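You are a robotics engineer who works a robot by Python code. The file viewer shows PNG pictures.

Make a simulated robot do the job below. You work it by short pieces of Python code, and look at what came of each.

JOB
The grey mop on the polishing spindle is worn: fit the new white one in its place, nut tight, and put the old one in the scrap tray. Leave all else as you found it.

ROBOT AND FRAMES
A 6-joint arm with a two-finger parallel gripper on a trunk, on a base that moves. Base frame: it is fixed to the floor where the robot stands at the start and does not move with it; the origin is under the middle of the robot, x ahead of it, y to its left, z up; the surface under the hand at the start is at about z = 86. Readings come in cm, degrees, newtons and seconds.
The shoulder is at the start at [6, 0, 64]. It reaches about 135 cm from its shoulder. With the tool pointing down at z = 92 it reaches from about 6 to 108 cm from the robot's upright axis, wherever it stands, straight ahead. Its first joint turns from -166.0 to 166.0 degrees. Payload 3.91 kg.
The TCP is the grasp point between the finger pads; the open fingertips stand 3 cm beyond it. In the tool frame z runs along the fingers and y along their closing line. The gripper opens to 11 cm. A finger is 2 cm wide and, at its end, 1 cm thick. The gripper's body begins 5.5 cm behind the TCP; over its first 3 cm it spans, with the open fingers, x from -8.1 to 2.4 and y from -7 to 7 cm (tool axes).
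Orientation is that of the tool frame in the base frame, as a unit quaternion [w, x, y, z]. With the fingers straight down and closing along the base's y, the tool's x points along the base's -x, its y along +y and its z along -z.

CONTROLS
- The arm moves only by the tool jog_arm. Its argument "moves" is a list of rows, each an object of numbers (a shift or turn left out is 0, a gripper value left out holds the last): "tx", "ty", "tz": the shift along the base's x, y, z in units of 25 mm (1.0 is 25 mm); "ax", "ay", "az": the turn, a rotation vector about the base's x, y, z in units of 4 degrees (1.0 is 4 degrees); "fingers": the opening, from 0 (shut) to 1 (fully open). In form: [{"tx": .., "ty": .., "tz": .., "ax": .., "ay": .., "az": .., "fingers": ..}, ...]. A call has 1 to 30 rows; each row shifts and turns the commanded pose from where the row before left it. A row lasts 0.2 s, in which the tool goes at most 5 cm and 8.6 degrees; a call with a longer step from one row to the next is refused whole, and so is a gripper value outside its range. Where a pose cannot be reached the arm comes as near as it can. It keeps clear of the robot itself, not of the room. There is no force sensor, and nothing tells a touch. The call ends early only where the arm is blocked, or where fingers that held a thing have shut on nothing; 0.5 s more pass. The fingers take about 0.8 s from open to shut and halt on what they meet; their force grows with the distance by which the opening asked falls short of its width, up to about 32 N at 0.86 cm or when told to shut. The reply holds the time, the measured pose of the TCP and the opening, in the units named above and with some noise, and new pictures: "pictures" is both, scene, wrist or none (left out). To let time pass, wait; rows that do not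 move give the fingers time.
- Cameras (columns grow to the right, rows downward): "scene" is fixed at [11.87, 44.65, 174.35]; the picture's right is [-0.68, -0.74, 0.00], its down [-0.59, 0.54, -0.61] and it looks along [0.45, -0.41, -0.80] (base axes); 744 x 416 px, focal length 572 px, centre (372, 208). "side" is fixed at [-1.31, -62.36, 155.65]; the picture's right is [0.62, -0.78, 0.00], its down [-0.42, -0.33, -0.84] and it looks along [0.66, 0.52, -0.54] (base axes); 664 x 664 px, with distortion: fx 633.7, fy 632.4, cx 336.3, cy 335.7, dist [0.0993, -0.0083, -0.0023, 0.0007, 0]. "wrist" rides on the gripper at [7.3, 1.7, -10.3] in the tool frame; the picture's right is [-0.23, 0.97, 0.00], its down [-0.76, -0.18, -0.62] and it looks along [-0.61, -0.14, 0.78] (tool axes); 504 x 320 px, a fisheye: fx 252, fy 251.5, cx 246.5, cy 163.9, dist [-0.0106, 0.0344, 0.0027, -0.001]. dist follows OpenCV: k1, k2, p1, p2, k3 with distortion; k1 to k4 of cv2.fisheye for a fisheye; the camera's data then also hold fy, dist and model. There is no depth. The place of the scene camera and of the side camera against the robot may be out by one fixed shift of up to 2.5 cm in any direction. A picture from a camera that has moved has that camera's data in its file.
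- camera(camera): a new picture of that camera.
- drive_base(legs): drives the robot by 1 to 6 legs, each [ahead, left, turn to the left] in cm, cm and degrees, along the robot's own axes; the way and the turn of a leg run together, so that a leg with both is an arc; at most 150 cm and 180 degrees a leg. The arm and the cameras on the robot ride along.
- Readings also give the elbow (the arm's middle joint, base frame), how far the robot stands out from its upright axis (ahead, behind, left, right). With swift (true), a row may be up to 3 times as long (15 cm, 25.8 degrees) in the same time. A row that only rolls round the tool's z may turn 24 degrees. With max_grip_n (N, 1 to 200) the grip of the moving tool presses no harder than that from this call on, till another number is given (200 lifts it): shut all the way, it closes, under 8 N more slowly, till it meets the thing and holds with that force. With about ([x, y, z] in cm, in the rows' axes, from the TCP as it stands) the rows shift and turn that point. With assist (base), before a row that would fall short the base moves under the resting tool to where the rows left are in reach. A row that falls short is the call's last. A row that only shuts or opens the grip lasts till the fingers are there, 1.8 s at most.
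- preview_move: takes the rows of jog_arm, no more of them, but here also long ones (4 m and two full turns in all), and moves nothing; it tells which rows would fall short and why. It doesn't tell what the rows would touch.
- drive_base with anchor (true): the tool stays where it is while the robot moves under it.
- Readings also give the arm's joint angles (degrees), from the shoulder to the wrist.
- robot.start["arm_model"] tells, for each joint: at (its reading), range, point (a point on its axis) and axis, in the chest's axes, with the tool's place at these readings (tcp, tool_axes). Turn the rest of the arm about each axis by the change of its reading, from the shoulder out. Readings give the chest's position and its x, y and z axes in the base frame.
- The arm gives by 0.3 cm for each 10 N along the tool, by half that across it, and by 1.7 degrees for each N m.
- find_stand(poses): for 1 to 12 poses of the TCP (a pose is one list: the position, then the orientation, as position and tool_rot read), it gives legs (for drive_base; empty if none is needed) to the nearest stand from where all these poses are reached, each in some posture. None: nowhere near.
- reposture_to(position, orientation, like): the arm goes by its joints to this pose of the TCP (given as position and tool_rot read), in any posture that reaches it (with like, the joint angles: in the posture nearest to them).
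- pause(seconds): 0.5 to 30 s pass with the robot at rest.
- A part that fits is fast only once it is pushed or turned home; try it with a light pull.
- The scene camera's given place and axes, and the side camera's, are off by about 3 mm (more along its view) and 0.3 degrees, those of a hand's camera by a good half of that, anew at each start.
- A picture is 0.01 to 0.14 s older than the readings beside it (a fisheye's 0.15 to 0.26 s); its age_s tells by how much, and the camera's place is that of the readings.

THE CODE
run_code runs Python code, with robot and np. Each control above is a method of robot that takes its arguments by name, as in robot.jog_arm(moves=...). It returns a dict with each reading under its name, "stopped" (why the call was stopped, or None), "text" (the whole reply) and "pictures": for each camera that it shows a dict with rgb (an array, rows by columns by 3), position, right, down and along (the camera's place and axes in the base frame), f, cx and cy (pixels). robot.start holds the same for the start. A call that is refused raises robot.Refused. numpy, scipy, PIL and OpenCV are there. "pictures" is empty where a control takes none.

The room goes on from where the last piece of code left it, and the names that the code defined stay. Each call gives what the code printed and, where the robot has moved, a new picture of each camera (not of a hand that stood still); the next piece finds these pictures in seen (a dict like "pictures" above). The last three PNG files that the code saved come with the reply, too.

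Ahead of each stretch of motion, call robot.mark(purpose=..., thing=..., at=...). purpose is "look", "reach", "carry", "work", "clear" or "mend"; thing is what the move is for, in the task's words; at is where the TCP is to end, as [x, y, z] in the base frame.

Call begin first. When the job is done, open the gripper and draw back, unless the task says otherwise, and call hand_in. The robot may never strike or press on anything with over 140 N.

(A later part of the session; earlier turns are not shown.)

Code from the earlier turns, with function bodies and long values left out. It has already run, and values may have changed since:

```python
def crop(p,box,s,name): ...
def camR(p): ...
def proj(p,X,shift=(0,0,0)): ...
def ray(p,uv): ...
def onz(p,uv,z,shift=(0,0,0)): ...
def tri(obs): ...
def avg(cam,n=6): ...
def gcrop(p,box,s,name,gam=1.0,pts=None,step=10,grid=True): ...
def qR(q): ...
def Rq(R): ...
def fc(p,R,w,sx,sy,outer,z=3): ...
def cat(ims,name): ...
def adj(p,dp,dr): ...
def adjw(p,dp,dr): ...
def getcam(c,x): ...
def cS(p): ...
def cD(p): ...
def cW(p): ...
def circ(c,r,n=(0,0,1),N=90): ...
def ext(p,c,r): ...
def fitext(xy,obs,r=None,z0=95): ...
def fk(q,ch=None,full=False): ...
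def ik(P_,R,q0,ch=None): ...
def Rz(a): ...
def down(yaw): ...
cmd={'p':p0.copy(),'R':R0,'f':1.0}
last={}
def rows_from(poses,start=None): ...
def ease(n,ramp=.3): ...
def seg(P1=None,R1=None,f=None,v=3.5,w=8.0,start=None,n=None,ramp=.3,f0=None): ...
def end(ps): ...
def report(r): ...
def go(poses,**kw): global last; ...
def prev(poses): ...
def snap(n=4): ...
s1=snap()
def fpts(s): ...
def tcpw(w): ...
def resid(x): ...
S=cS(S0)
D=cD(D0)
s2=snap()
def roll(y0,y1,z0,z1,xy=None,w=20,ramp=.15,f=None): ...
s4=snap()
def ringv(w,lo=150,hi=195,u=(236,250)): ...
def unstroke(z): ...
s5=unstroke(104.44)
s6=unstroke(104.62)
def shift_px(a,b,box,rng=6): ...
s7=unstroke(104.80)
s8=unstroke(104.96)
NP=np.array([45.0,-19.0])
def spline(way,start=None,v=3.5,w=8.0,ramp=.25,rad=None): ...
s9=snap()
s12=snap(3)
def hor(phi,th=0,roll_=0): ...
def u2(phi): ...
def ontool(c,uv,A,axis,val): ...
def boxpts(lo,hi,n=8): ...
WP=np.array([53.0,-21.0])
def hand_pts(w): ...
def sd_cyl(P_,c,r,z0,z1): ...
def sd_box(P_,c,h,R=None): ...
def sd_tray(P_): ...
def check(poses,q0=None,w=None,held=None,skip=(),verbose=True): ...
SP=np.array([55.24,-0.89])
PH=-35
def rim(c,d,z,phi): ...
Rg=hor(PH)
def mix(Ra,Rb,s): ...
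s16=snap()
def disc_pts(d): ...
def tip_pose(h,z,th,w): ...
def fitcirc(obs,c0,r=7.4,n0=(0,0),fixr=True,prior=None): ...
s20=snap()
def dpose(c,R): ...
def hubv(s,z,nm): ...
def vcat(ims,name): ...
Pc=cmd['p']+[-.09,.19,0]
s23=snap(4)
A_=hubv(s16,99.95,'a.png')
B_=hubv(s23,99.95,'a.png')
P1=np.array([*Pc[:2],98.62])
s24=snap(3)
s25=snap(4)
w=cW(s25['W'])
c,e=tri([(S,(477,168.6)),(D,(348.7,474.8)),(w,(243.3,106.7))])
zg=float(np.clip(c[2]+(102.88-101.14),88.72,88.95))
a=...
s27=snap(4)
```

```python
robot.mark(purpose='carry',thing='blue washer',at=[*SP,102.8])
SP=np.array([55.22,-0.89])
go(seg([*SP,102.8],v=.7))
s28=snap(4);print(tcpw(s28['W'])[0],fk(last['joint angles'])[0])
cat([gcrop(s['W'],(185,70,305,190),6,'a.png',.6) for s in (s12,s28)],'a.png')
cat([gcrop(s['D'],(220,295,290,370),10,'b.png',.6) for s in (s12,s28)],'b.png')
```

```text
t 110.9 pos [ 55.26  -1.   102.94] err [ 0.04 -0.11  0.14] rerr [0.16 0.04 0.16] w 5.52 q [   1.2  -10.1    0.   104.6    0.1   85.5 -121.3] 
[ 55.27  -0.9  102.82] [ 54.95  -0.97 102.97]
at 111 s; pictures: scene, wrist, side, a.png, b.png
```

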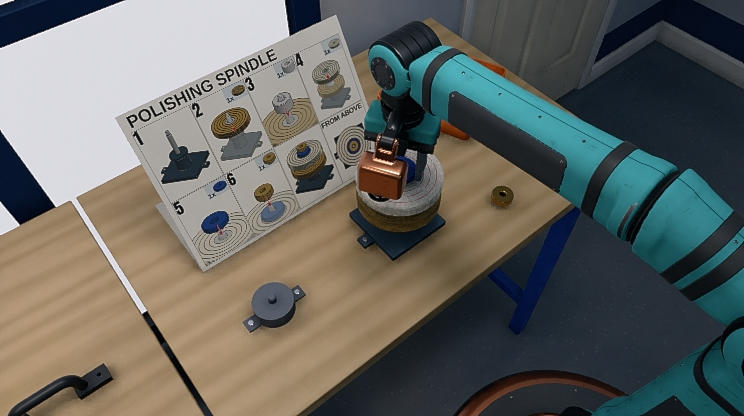

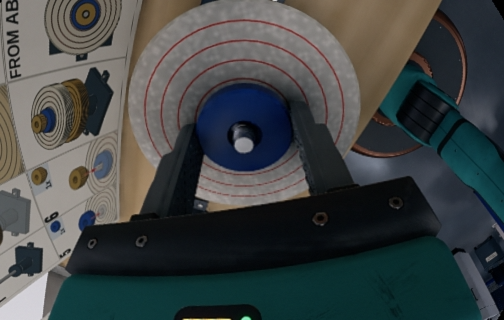

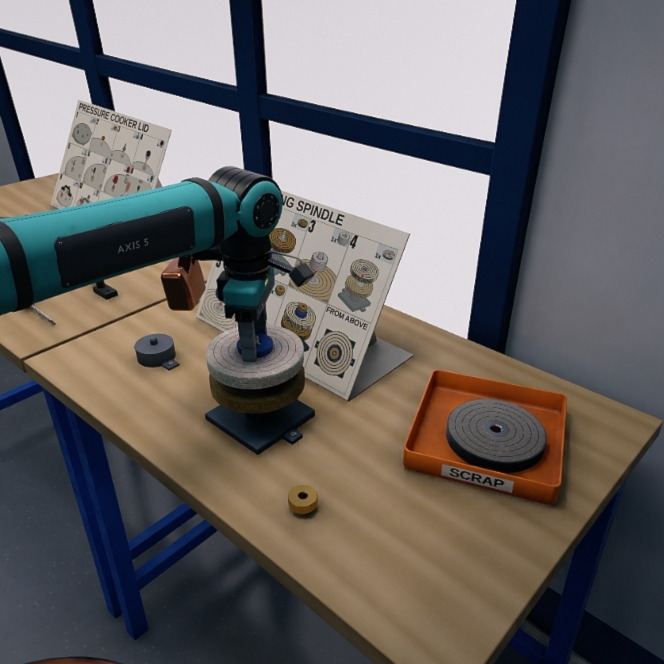

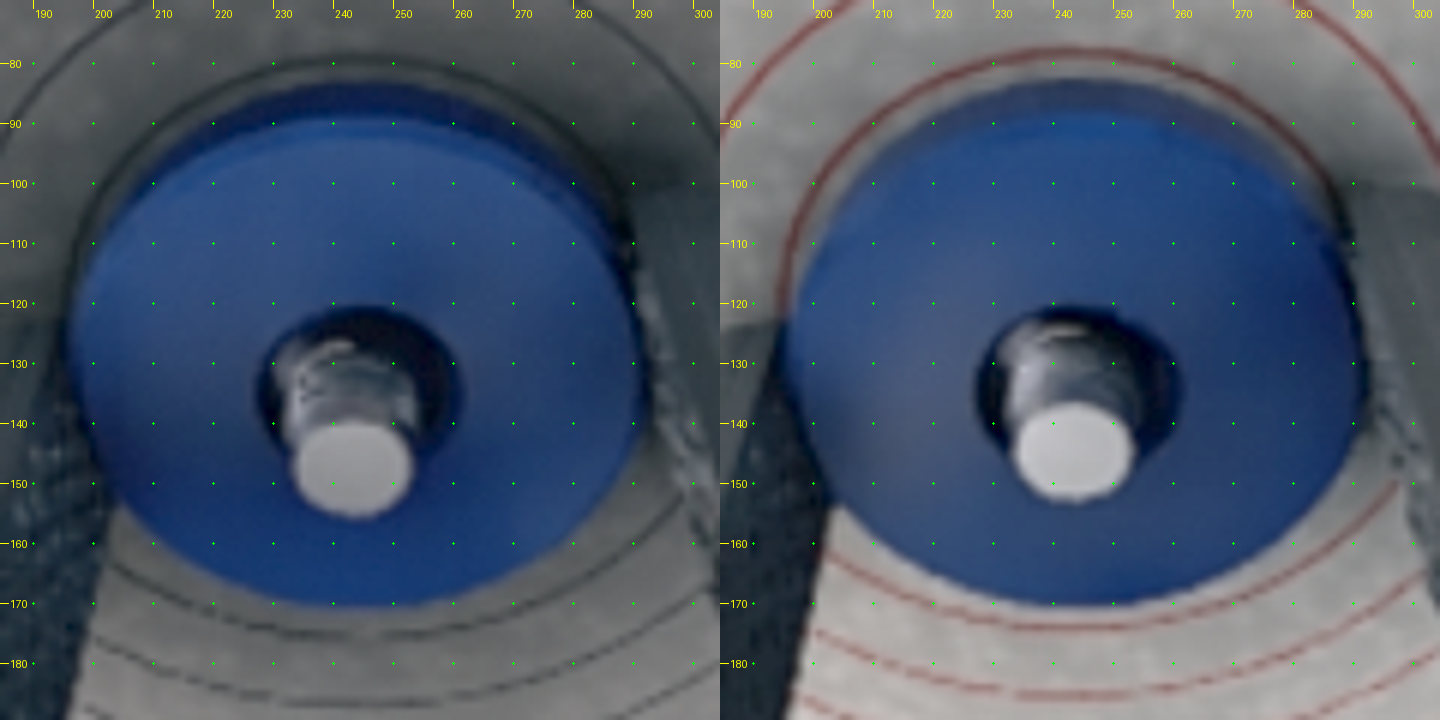

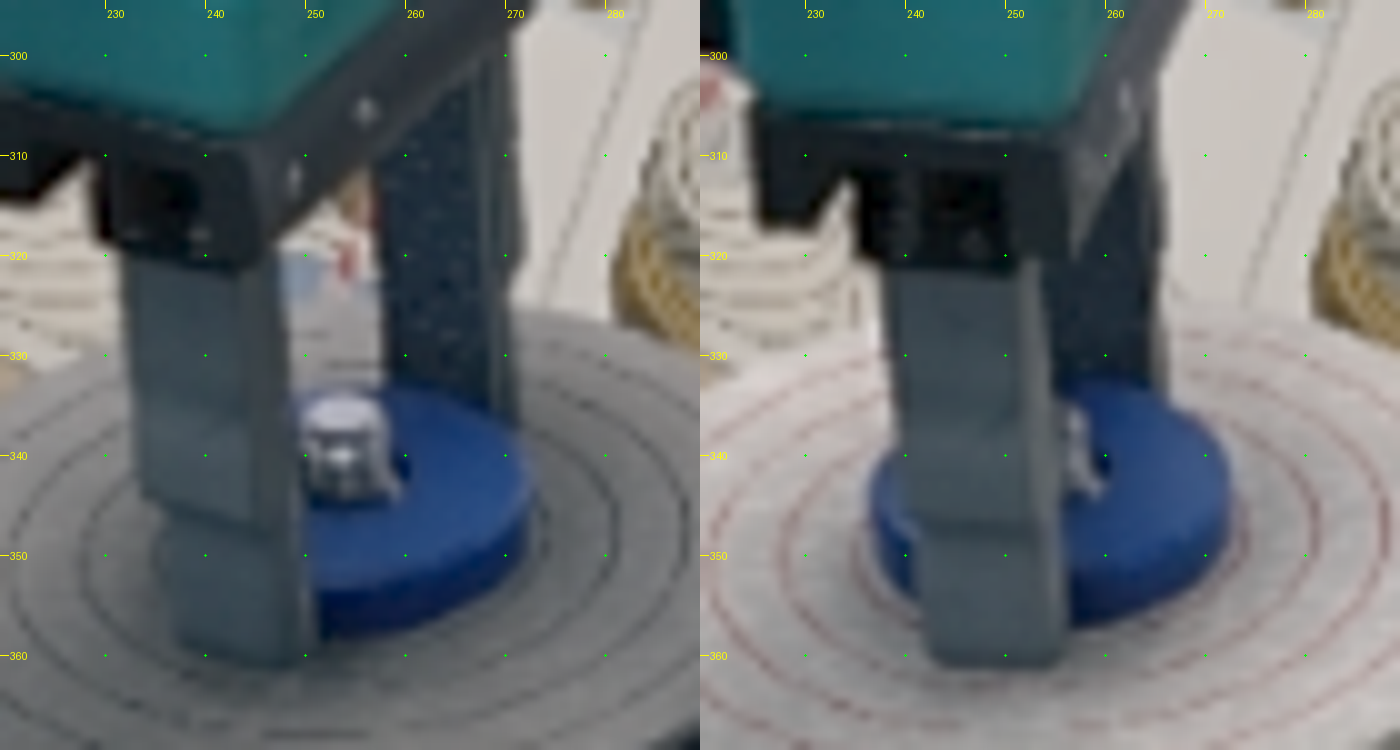

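```python
robot.mark(purpose='clear',thing='blue washer',at=[*SP,108])
go([(cmd['p'],cmd['R'],.62)])
s29=snap(2)
robot.mark(purpose='reach',thing='nut',at=[*NP,89.15])
a=spline([([*SP,108.5],down(120),.62,2),([49,-12,108],down(128),.58),([*NP,100],down(135),.55),([*NP,93.5],down(135),.55,2.5)],v=4)
go(a)
s30=snap(4);print(tcpw(s30['W'])[0],fk(last['joint angles'])[0])
cat([gcrop(s['W'],(200,55,290,145),8,'a.png',.6) for s in (s1,s30)],'a.png')
cat([gcrop(s['S'],(370,140,430,200),11,'b.png',.8) for s in (s9,s30)],'b.png')
```

```text
t 111.4 pos [ 55.34  -1.06 102.95] err [ 0.12 -0.17  0.15] rerr [0.06 0.1  0.16] w 6.81 q [   1.3  -10.1    0.   104.5    0.2   85.6 -121.3] 
t 114.9 pos [ 45.18 -19.    93.5 ] err [0.18 0.   0.  ] rerr [ 0.15  0.06 -0.18] w 6.1 q [  26.1  -15.     0.   118.6    0.1   76.5 -160.9] 
[ 44.98 -19.03  93.63] [ 44.86 -19.03  93.56]
at 115 s; pictures: scene, wrist, side, a.png, b.png
```

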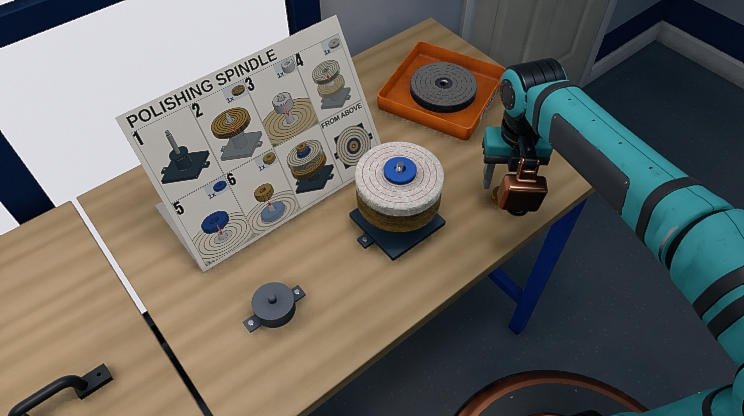

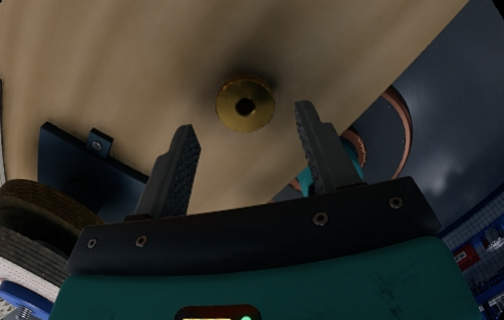

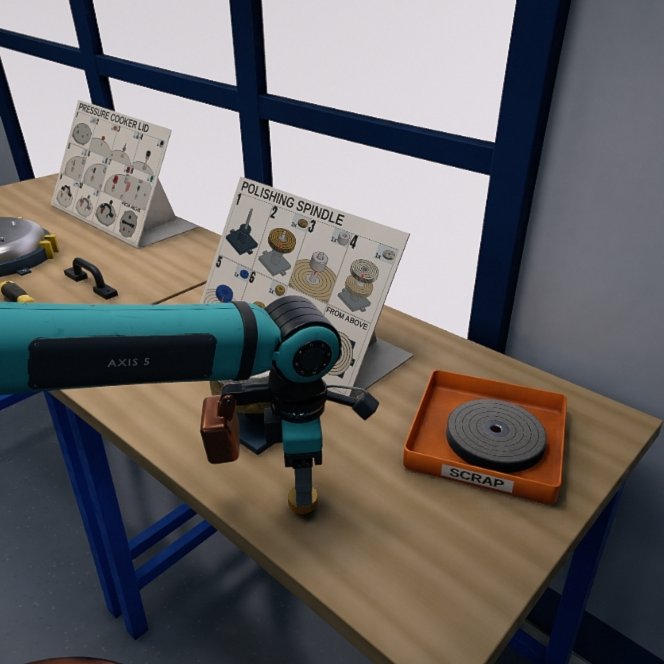

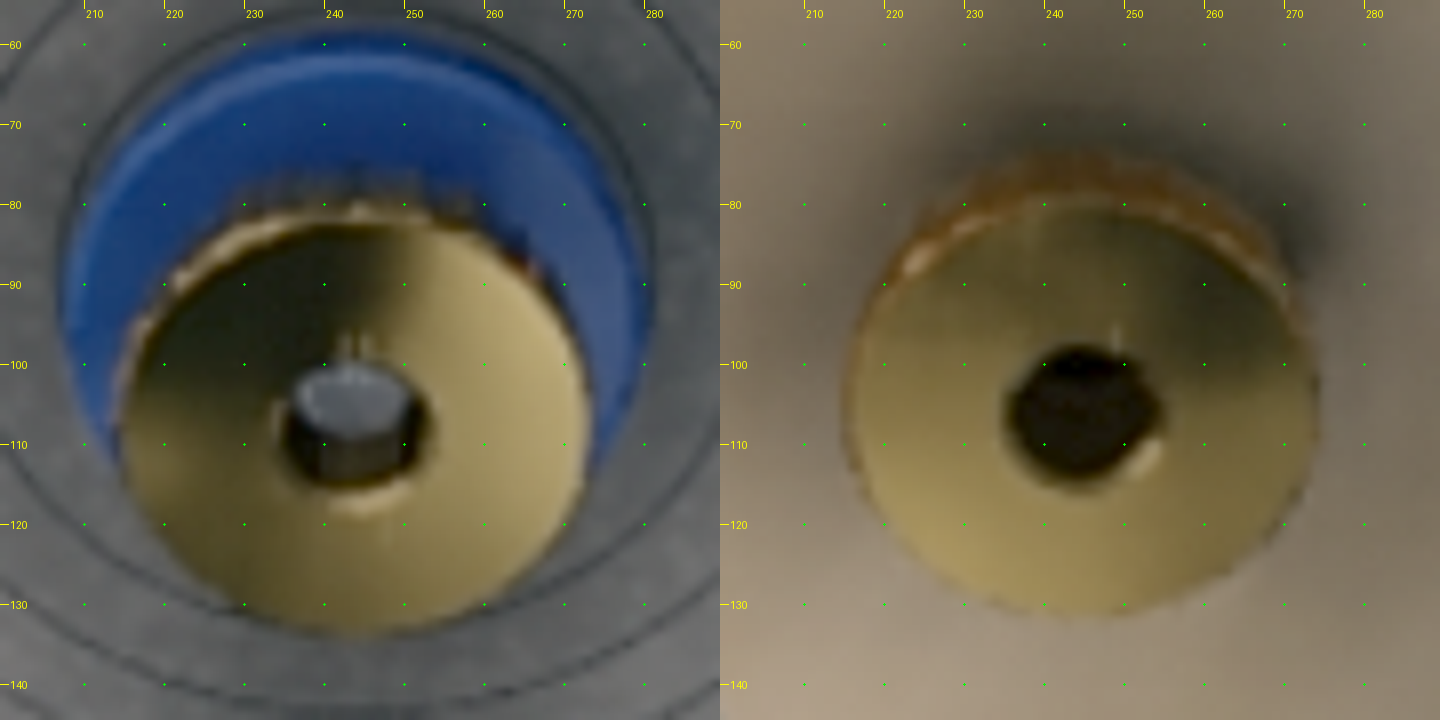

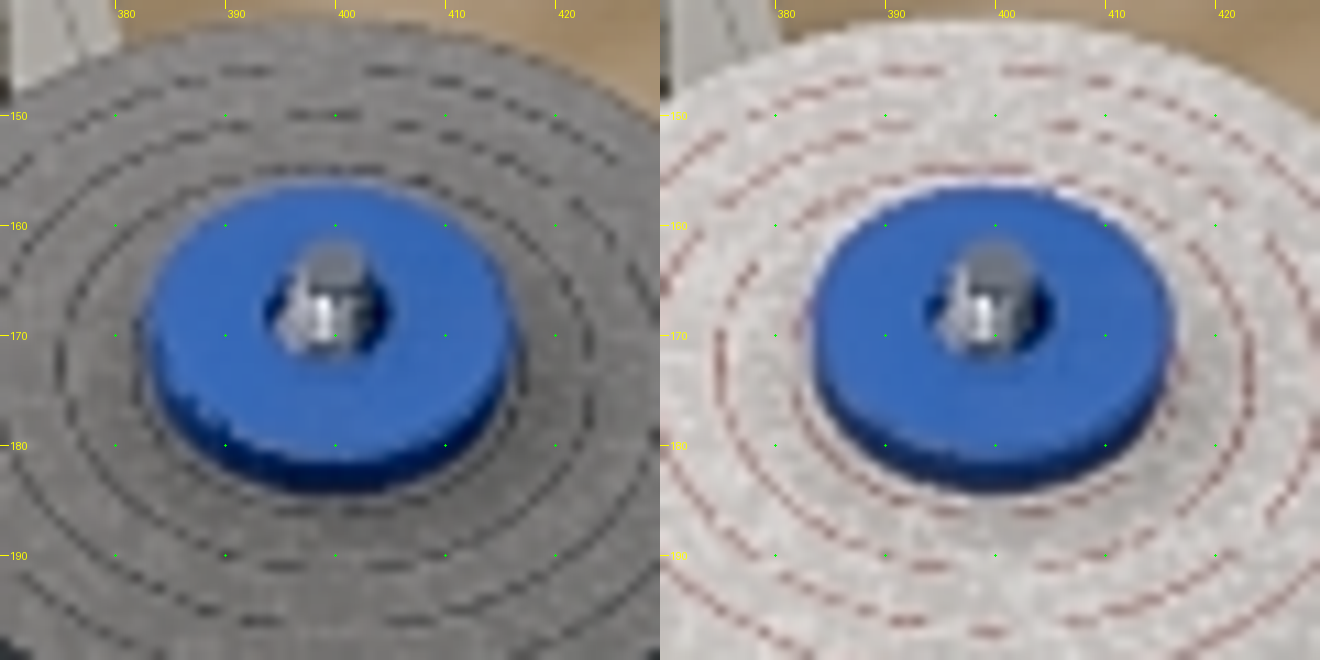

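```python
NG=np.array([45.02,-19.1])
robot.mark(purpose='reach',thing='nut',at=[*NG,89.13])
a=seg([*NG,89.13],f=.5,v=1.5)
go(a+[(*end(a),None),(*end(a),0.0)])
s31=snap(2)
assert 3.8<last['width']<4.4
robot.mark(purpose='carry',thing='nut',at=[*SP,105.0])
a=spline([([*NG,93],down(135),None,2.5),([*NG,102],down(135),None),([49,-12,108.5],down(146),None),([*SP,108.5],down(163),None),([*SP,105.9],down(163),None,1.2)],v=4)
go(a)
s32=snap(5);print(tcpw(s32['W'])[0],fk(last['joint angles'])[0])
cat([gcrop(s['W'],(185,60,305,190),6,'a.png',.6) for s in (s8,s32)],'a.png')
cat([gcrop(s['D'],(220,300,290,370),10,'b.png',.6) for s in (s8,s32)],'b.png')
cat([gcrop(s['S'],(365,130,435,200),10,'c.png',.6) for s in (s8,s32)],'c.png')
for ref in (s7,s8):
    print(shift_px(ref['D'],s32['D'],(232,262,280,295),8),shift_px(ref['S'],s32['S'],(368,108,398,140),8),shift_px(ref['W'],s32['W'],(215,112,275,165)))
```

```text
t 117.0 pos [ 45.11 -19.22  89.19] err [ 0.09 -0.12  0.06] rerr [ 0.19  0.17 -0.18] w 4.01 q [  26.2  -14.1    0.   122.4    0.    71.9 -161. ] 
t 120.4 pos [ 55.34  -0.88 105.87] err [ 0.12  0.01 -0.03] rerr [-0.13 -0.1  -0.02] w 4.01 q [   1.1  -10.1    0.   101.2   -0.1   88.6 -164.1] 
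[ 55.22  -0.97 105.99] [ 54.94  -0.96 106.23]
[-0.4  -6.21] [ 0.67 -4.79] [0.46 3.11]
[-0.32 -3.12] [ 0.23 -2.05] [0.2  3.31]
at 120 s; pictures: scene, wrist, side, a.png, b.png, c.png
```

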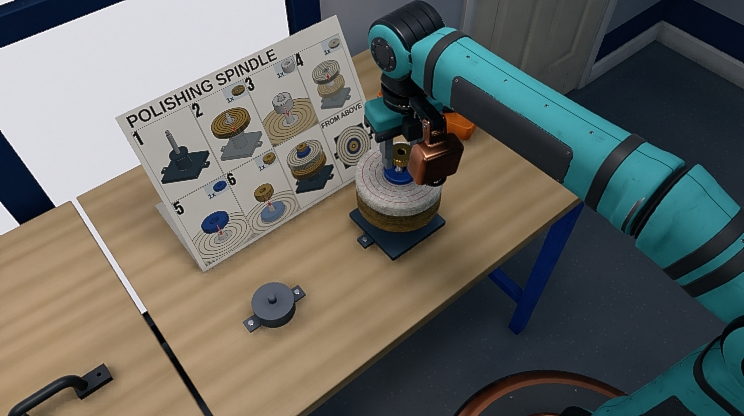

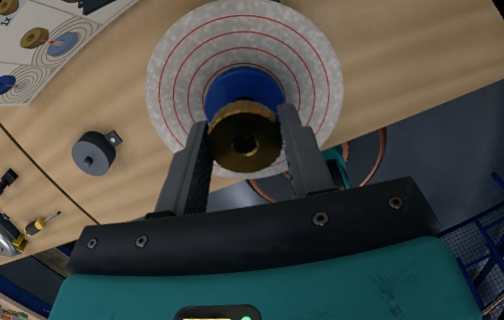

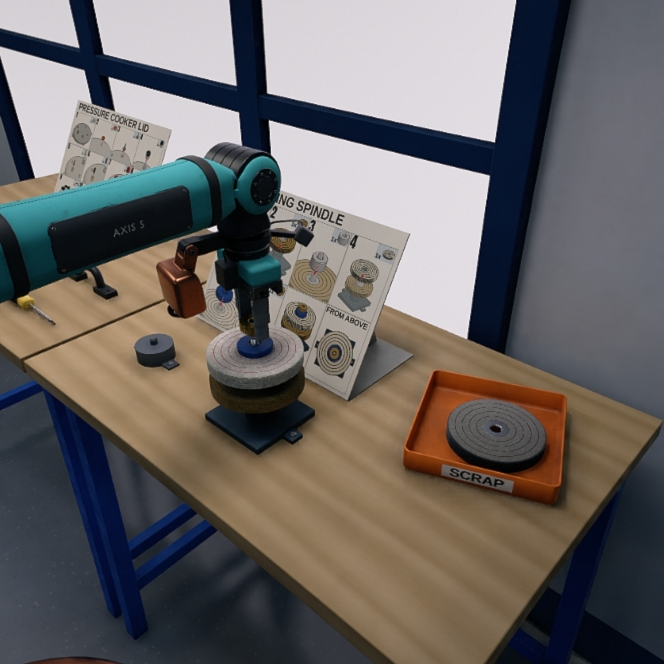

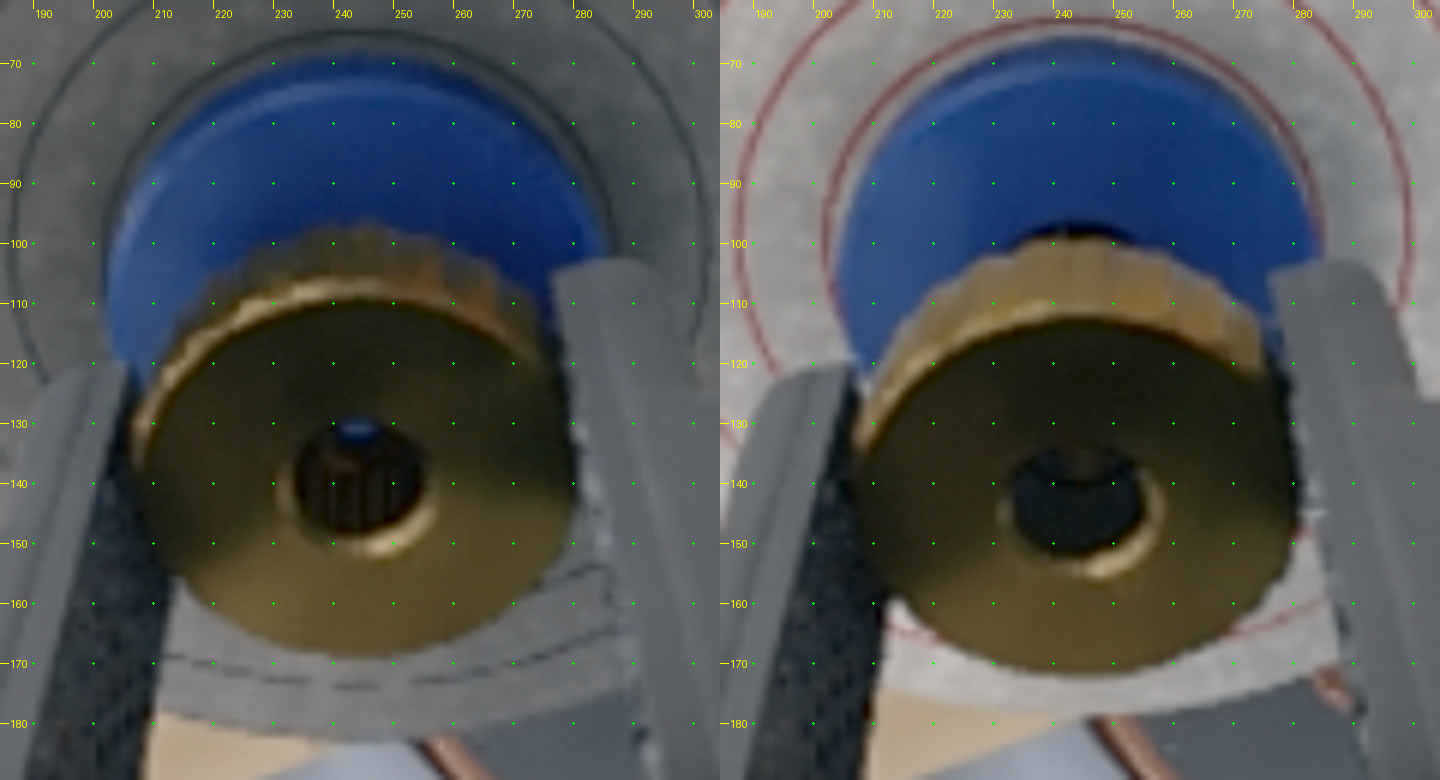

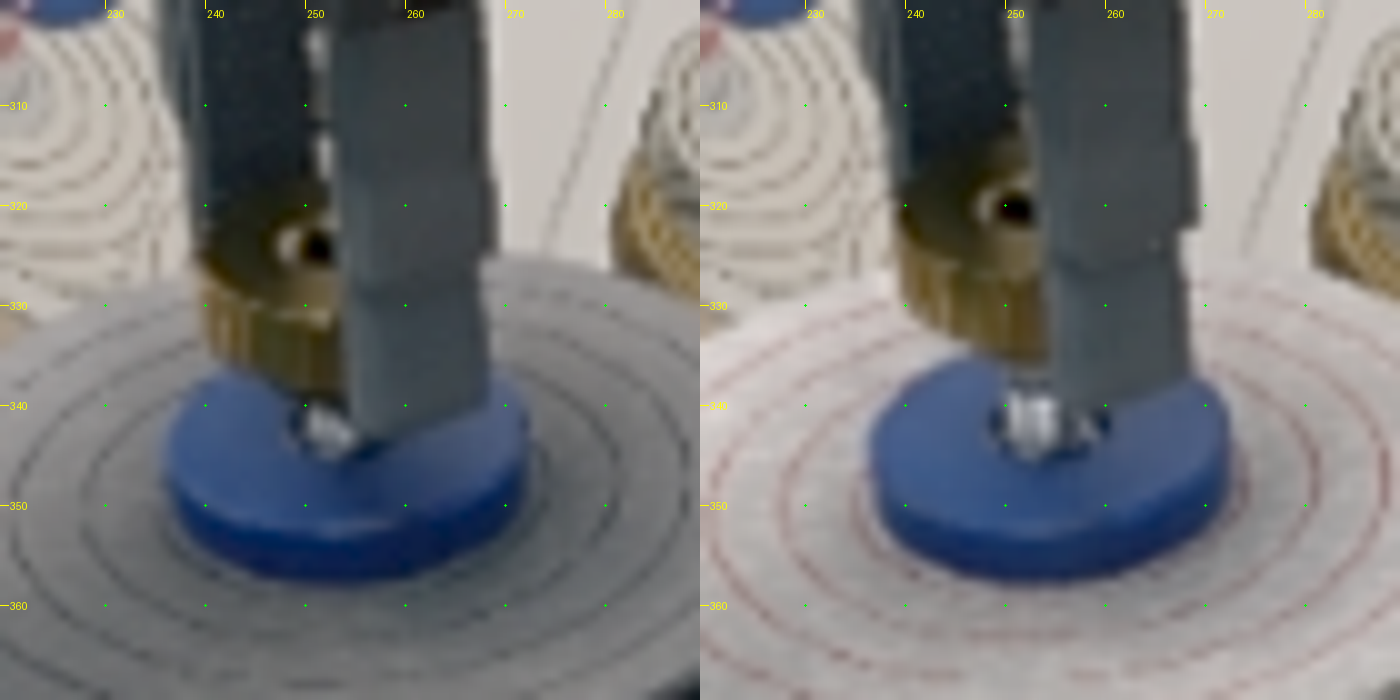

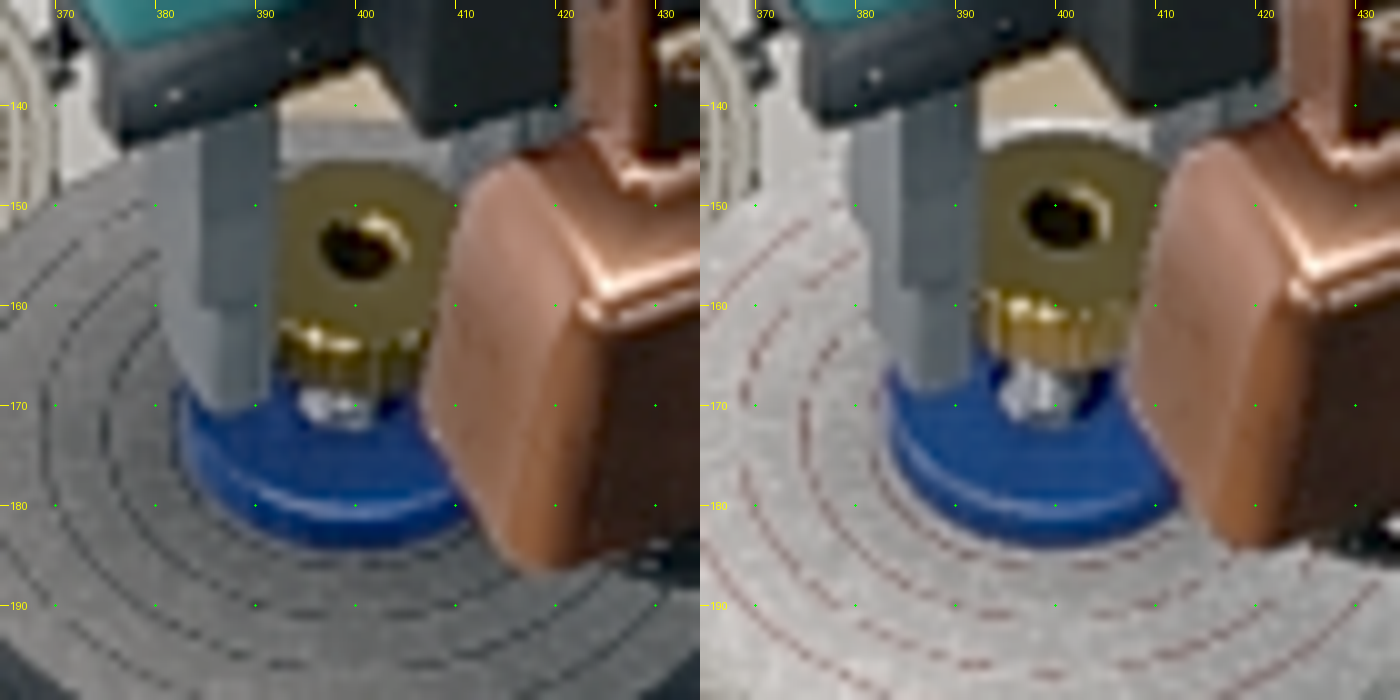

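```python
print(tri([(S,(401.0,151.2)),(D,(251.9,320.2))]))
robot.mark(purpose='carry',thing='nut',at=[*SP,104.6])
go(seg([*SP,104.6],v=.35))
s33=snap(4);print(tcpw(s33['W'])[0])
def nutz(s):
    """height of the nut top over its start, from the scene and side cameras (hand at yaw 163)"""
    a=shift_px(s4['S'],s['S'],(393,151,407,168),7);b=shift_px(s4['D'],s['D'],(241,325,253,341),7)
    return a,b,round(.15-a[1]/4.0,2),round(.15-b[1]/5.55,2)
for s in (s5,s6,s7,s8,s33): print(nutz(s))
print(shift_px(s32['W'],s33['W'],(215,115,275,168)))
cat([gcrop(s['S'],(365,130,435,200),10,'c.png',.6) for s in (s7,s33)],'c.png')
```

```text
(array([ 55.14,  -0.95, 105.24]), [0.06, 0.06])
t 121.6 pos [ 55.3   -0.94 104.98] err [ 0.08 -0.05  0.38] rerr [-0.13 -0.1  -0.02] w 4.01 q [   1.   -10.1    0.   102.4   -0.1   87.4 -164. ] 
[ 55.23  -1.04 105.03]
(array([ 0.  , -0.79]), array([ 0.04, -0.99]), np.float64(0.35), np.float64(0.33))
(array([ 0.16, -1.26]), array([-0.16, -1.97]), np.float64(0.46), np.float64(0.51))
(array([ 0.19, -1.98]), array([-0.2 , -2.65]), np.float64(0.64), np.float64(0.63))
(array([ 0.58, -4.17]), array([-0.44, -5.43]), np.float64(1.19), np.float64(1.13))
(array([ 0.33, -2.19]), array([-0.35, -2.81]), np.float64(0.7), np.float64(0.66))
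[-0.16 -0.45]
at 122 s; pictures: scene, wrist, side, c.png
```

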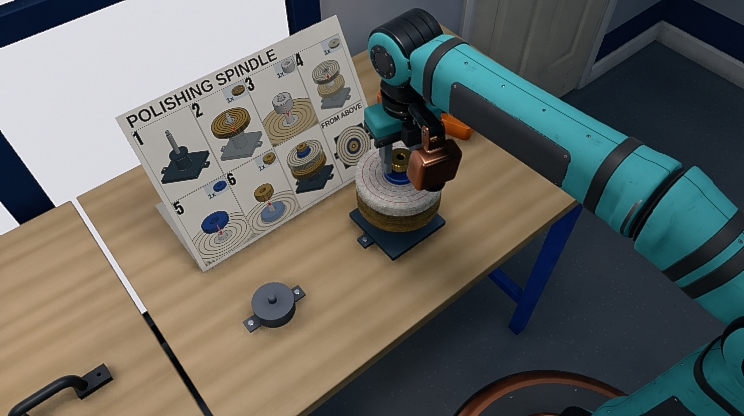

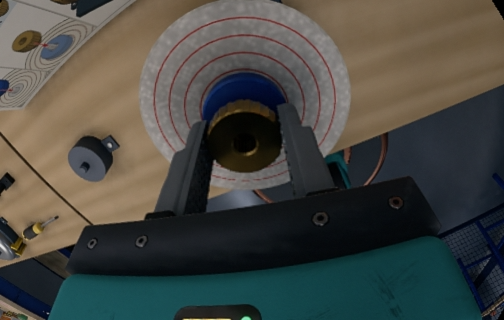

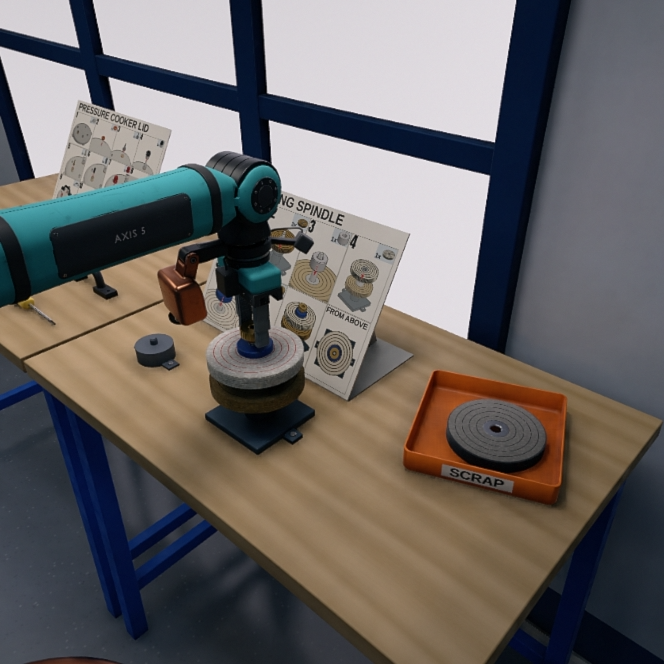

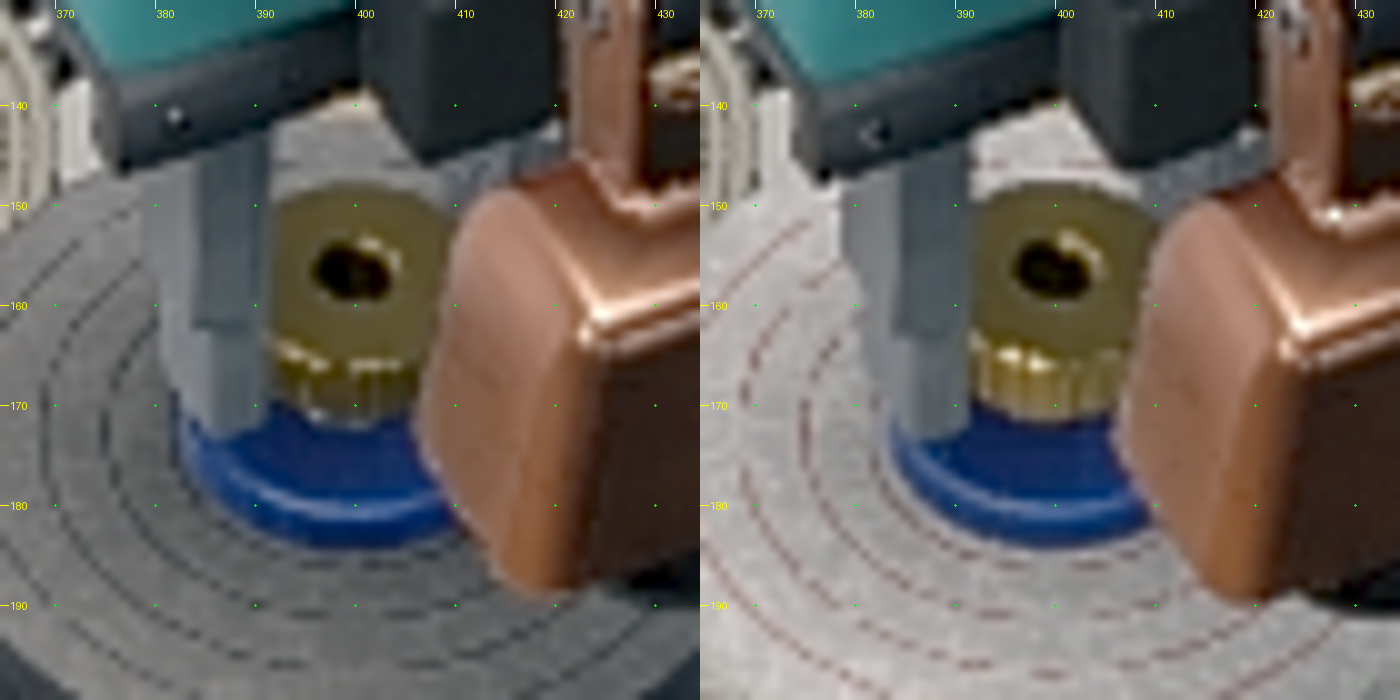

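```python
robot.mark(purpose='work',thing='nut',at=[*SP,104.5])
go(roll(163,-162,104.6,104.5,w=16))
s34=snap(4);print(tcpw(s34['W'])[0])
def nutz2(s):
    b=shift_px(s2['D'],s['D'],(243,324,261,341),7);return b,round(-b[1]/5.55,2)
print(nutz2(s34))
cat([gcrop(s['D'],(220,300,290,370),10,'b.png',.6) for s in (s2,s34)],'b.png')
```

```text
t 126.7 pos [ 55.32  -0.98 104.86] err [ 0.1  -0.09  0.36] rerr [ 0.    0.   -0.05] w 4.03 q [  1.1 -10.    0.  102.6   0.   87.4 161. ] 
[ 55.22  -0.94 104.88]
(array([-0.25, -3.08]), np.float64(0.55))
at 127 s; pictures: scene, wrist, side, b.png
```

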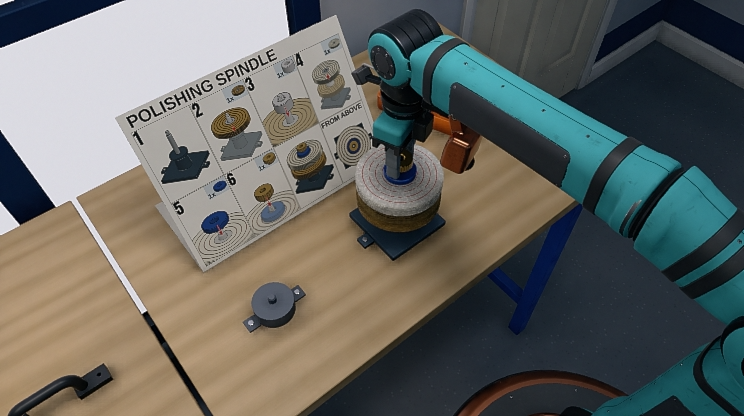

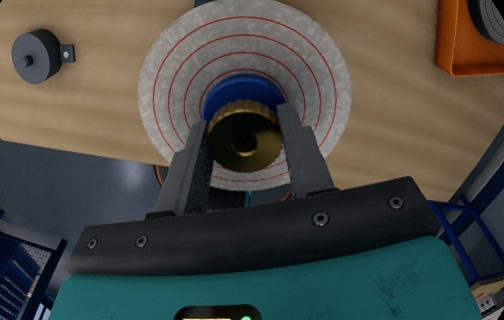

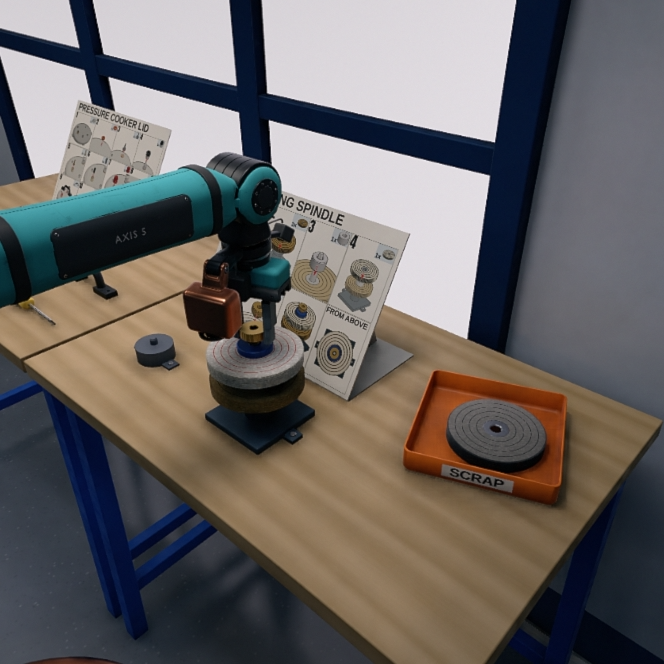

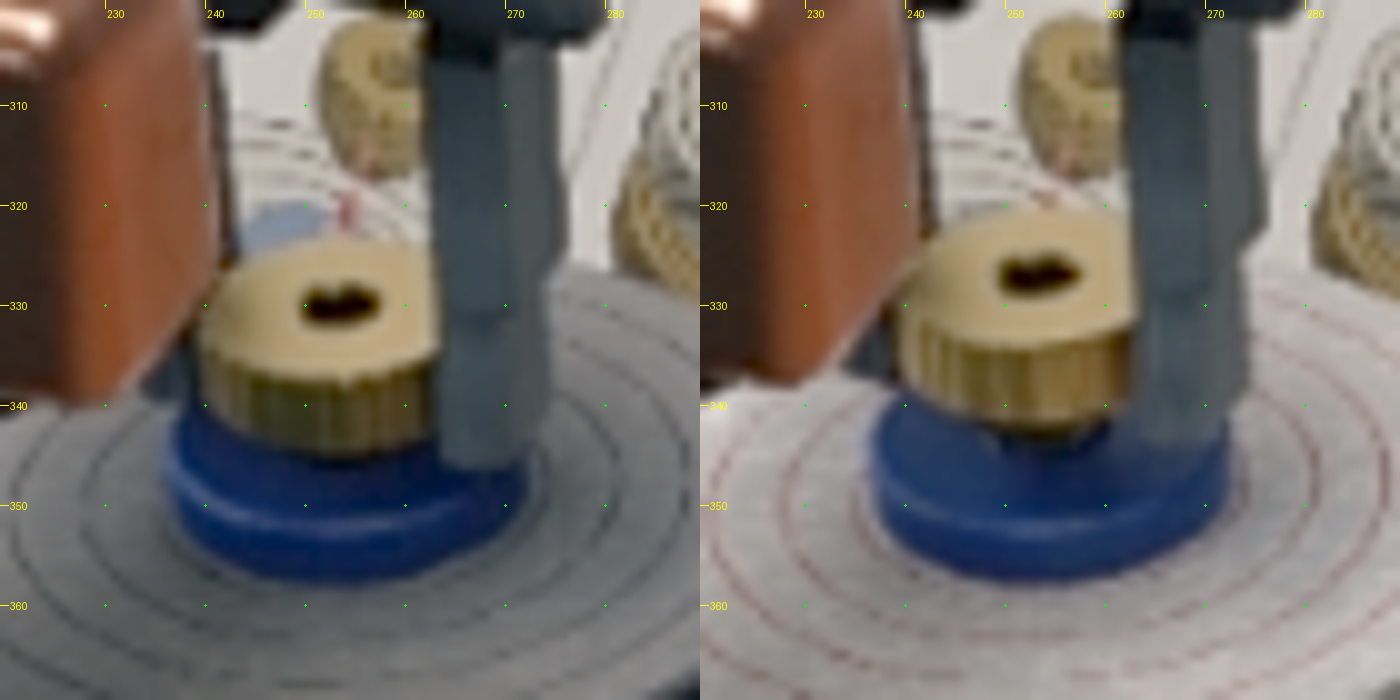

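```python
def regrip(z,y1=163):
    y0=cur_yaw
    go([(np.array([*SP,z]),cmd['R'],None),(np.array([*SP,z]),cmd['R'],.5)]+roll(y0,y1,z,z,w=23)+[(np.array([*SP,z]),down(y1),None),(np.array([*SP,z]),down(y1),0.0)])
cur_yaw=-162;h=.55;SS=[]
for i in range(3):
    if h<.2: break
    z=104.17+h
    robot.mark(purpose='work',thing='nut',at=[*SP,z-.19])
    regrip(z)
    go(roll(163,-162,z,z-.19,w=20))
    s=snap(4);SS.append(s);b_,h2=nutz2(s);print(tcpw(s['W'])[0],b_,h2)
    ok=h2<h-.1;h=h2
    if not ok: break
cat([gcrop(s['D'],(220,300,290,370),10,'b.png',.6) for s in (s2,SS[-1])],'b.png')
```

```text
t 132.1 pos [ 55.28  -1.01 104.72] err [ 0.06 -0.12  0.  ] rerr [ 0.13  0.1  -0.02] w 4.11 q [   1.1  -10.     0.   102.4    0.    87.6 -164. ] 
t 136.5 pos [ 55.39  -0.9  104.59] err [ 0.17 -0.01  0.06] rerr [-0.02  0.11 -0.17] w 4.11 q [  1.1 -10.1   0.  102.6   0.   87.3 161. ] 
[ 55.28  -0.86 104.73] [-0.12 -2.18] 0.39
t 141.7 pos [ 55.38  -0.94 104.62] err [ 0.16 -0.05  0.06] rerr [ 0.23 -0.03  0.09] w 4.18 q [   1.2  -10.     0.   102.6    0.2   87.4 -164.3] 
t 146.0 pos [ 55.38  -0.9  104.55] err [ 0.16 -0.01  0.18] rerr [0.21 0.15 0.06] w 4.18 q [  1.1 -10.    0.  102.7   0.1  87.3 160.9] 
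[ 55.3   -0.71 104.7 ] [ 0.05 -1.23] 0.22
t 151.1 pos [ 55.36  -0.91 104.56] err [ 0.14 -0.02  0.17] rerr [-0.08  0.24 -0.02] w 4.18 q [   1.1  -10.     0.   102.7    0.    87.3 -164.2] 
t 155.4 pos [ 55.34  -0.93 104.35] err [ 0.12 -0.04  0.15] rerr [-0.21 -0.15 -0.39] w 4.18 q [  1.  -10.    0.  102.9  -0.2  87.  161.3] 
[ 55.26  -0.87 104.44] [ 0.12 -0.39] 0.07
at 155 s; pictures: scene, wrist, side, b.png
```

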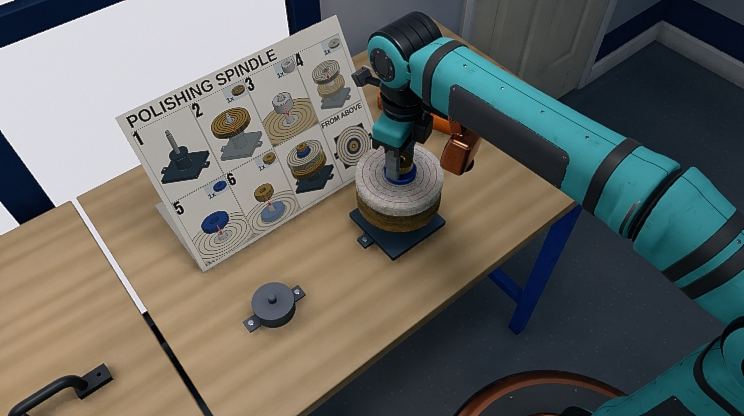

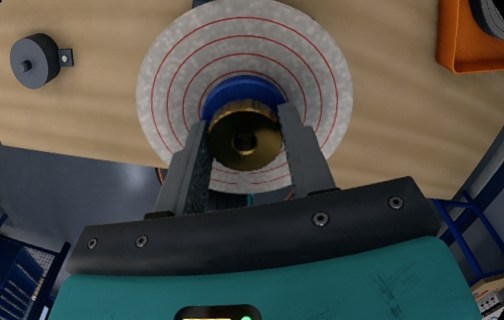

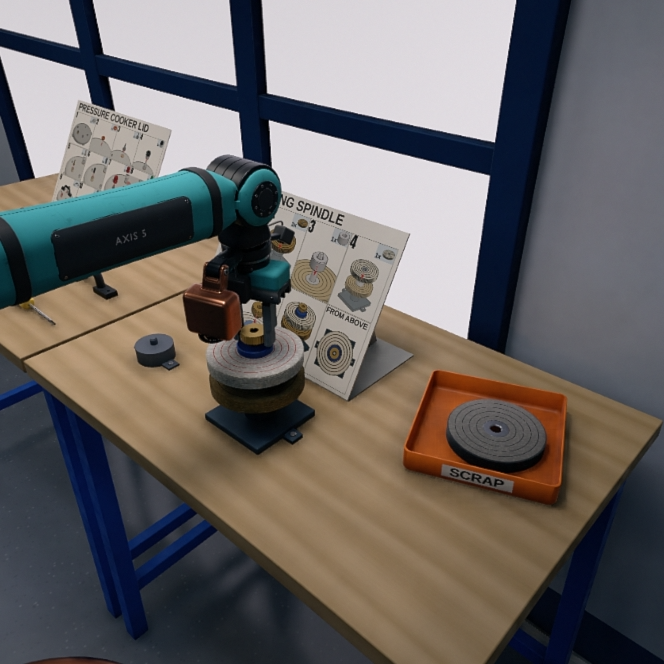

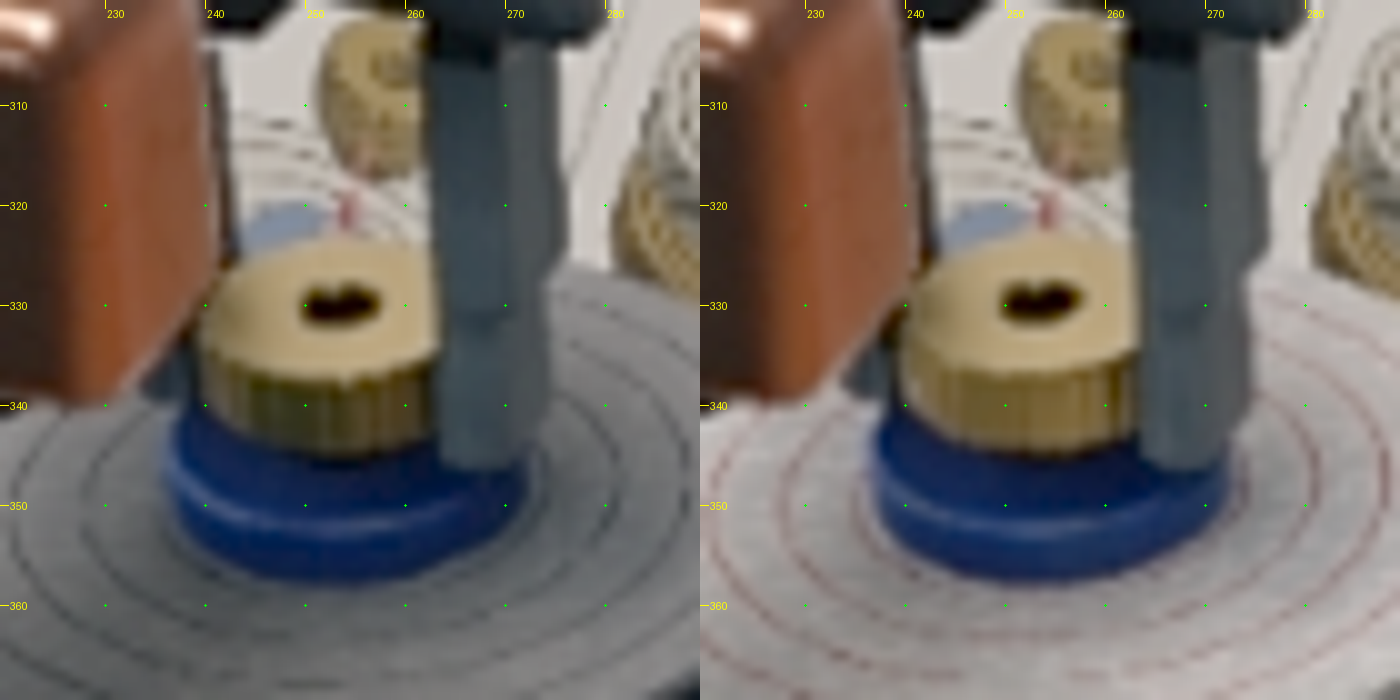

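```python
z=104.22
robot.mark(purpose='work',thing='nut',at=[*SP,z-.08])
regrip(z,90)
s35=snap(3)
go(roll(90,-45,z,z-.07,w=14))
def lag(s,y):
    e1=np.degrees((s['R']*cmd['R'].inv()).as_rotvec())[2];e2=np.degrees((tcpw(s['W'])[1]*cmd['R'].inv()).as_rotvec())[2];q=last['joint angles']
    return np.array([e1,e2,-(q[6]+q[0])-y])
s36=snap(3);print(lag(s36,-45))
cur_yaw=-45;TT=[s35,s36]
if lag(s36,-45).mean()<1.0:
    go(roll(-45,-63,z-.07,z-.08,w=4.5));cur_yaw=-63
    s37=snap(3);print(lag(s37,-63));TT.append(s37)
vcat([gcrop(s['W'],(195,90,295,135),9,'a.png',.6) for s in TT],'a.png')
```

```text
t 160.0 pos [ 55.32  -0.98 104.33] err [ 0.1  -0.09  0.11] rerr [-0.08  0.08  0.08] w 4.08 q [  1.1 -10.1   0.  103.   -0.1  87.  -91.2] 
t 162.8 pos [ 55.31  -0.86 104.24] err [0.09 0.03 0.09] rerr [ 0.    0.   -0.18] w 4.08 q [  1.1 -10.1   0.  103.1   0.   86.9  44. ] 
[-0.18 -0.07 -0.1 ]
t 164.2 pos [ 55.32  -0.86 104.23] err [0.1  0.03 0.09] rerr [0.22 0.14 0.48] w 4.08 q [  1.1 -10.1   0.  103.    0.2  87.   61.3] 
[0.48 0.5  0.6 ]
at 164 s; pictures: scene, wrist, side, a.png
```

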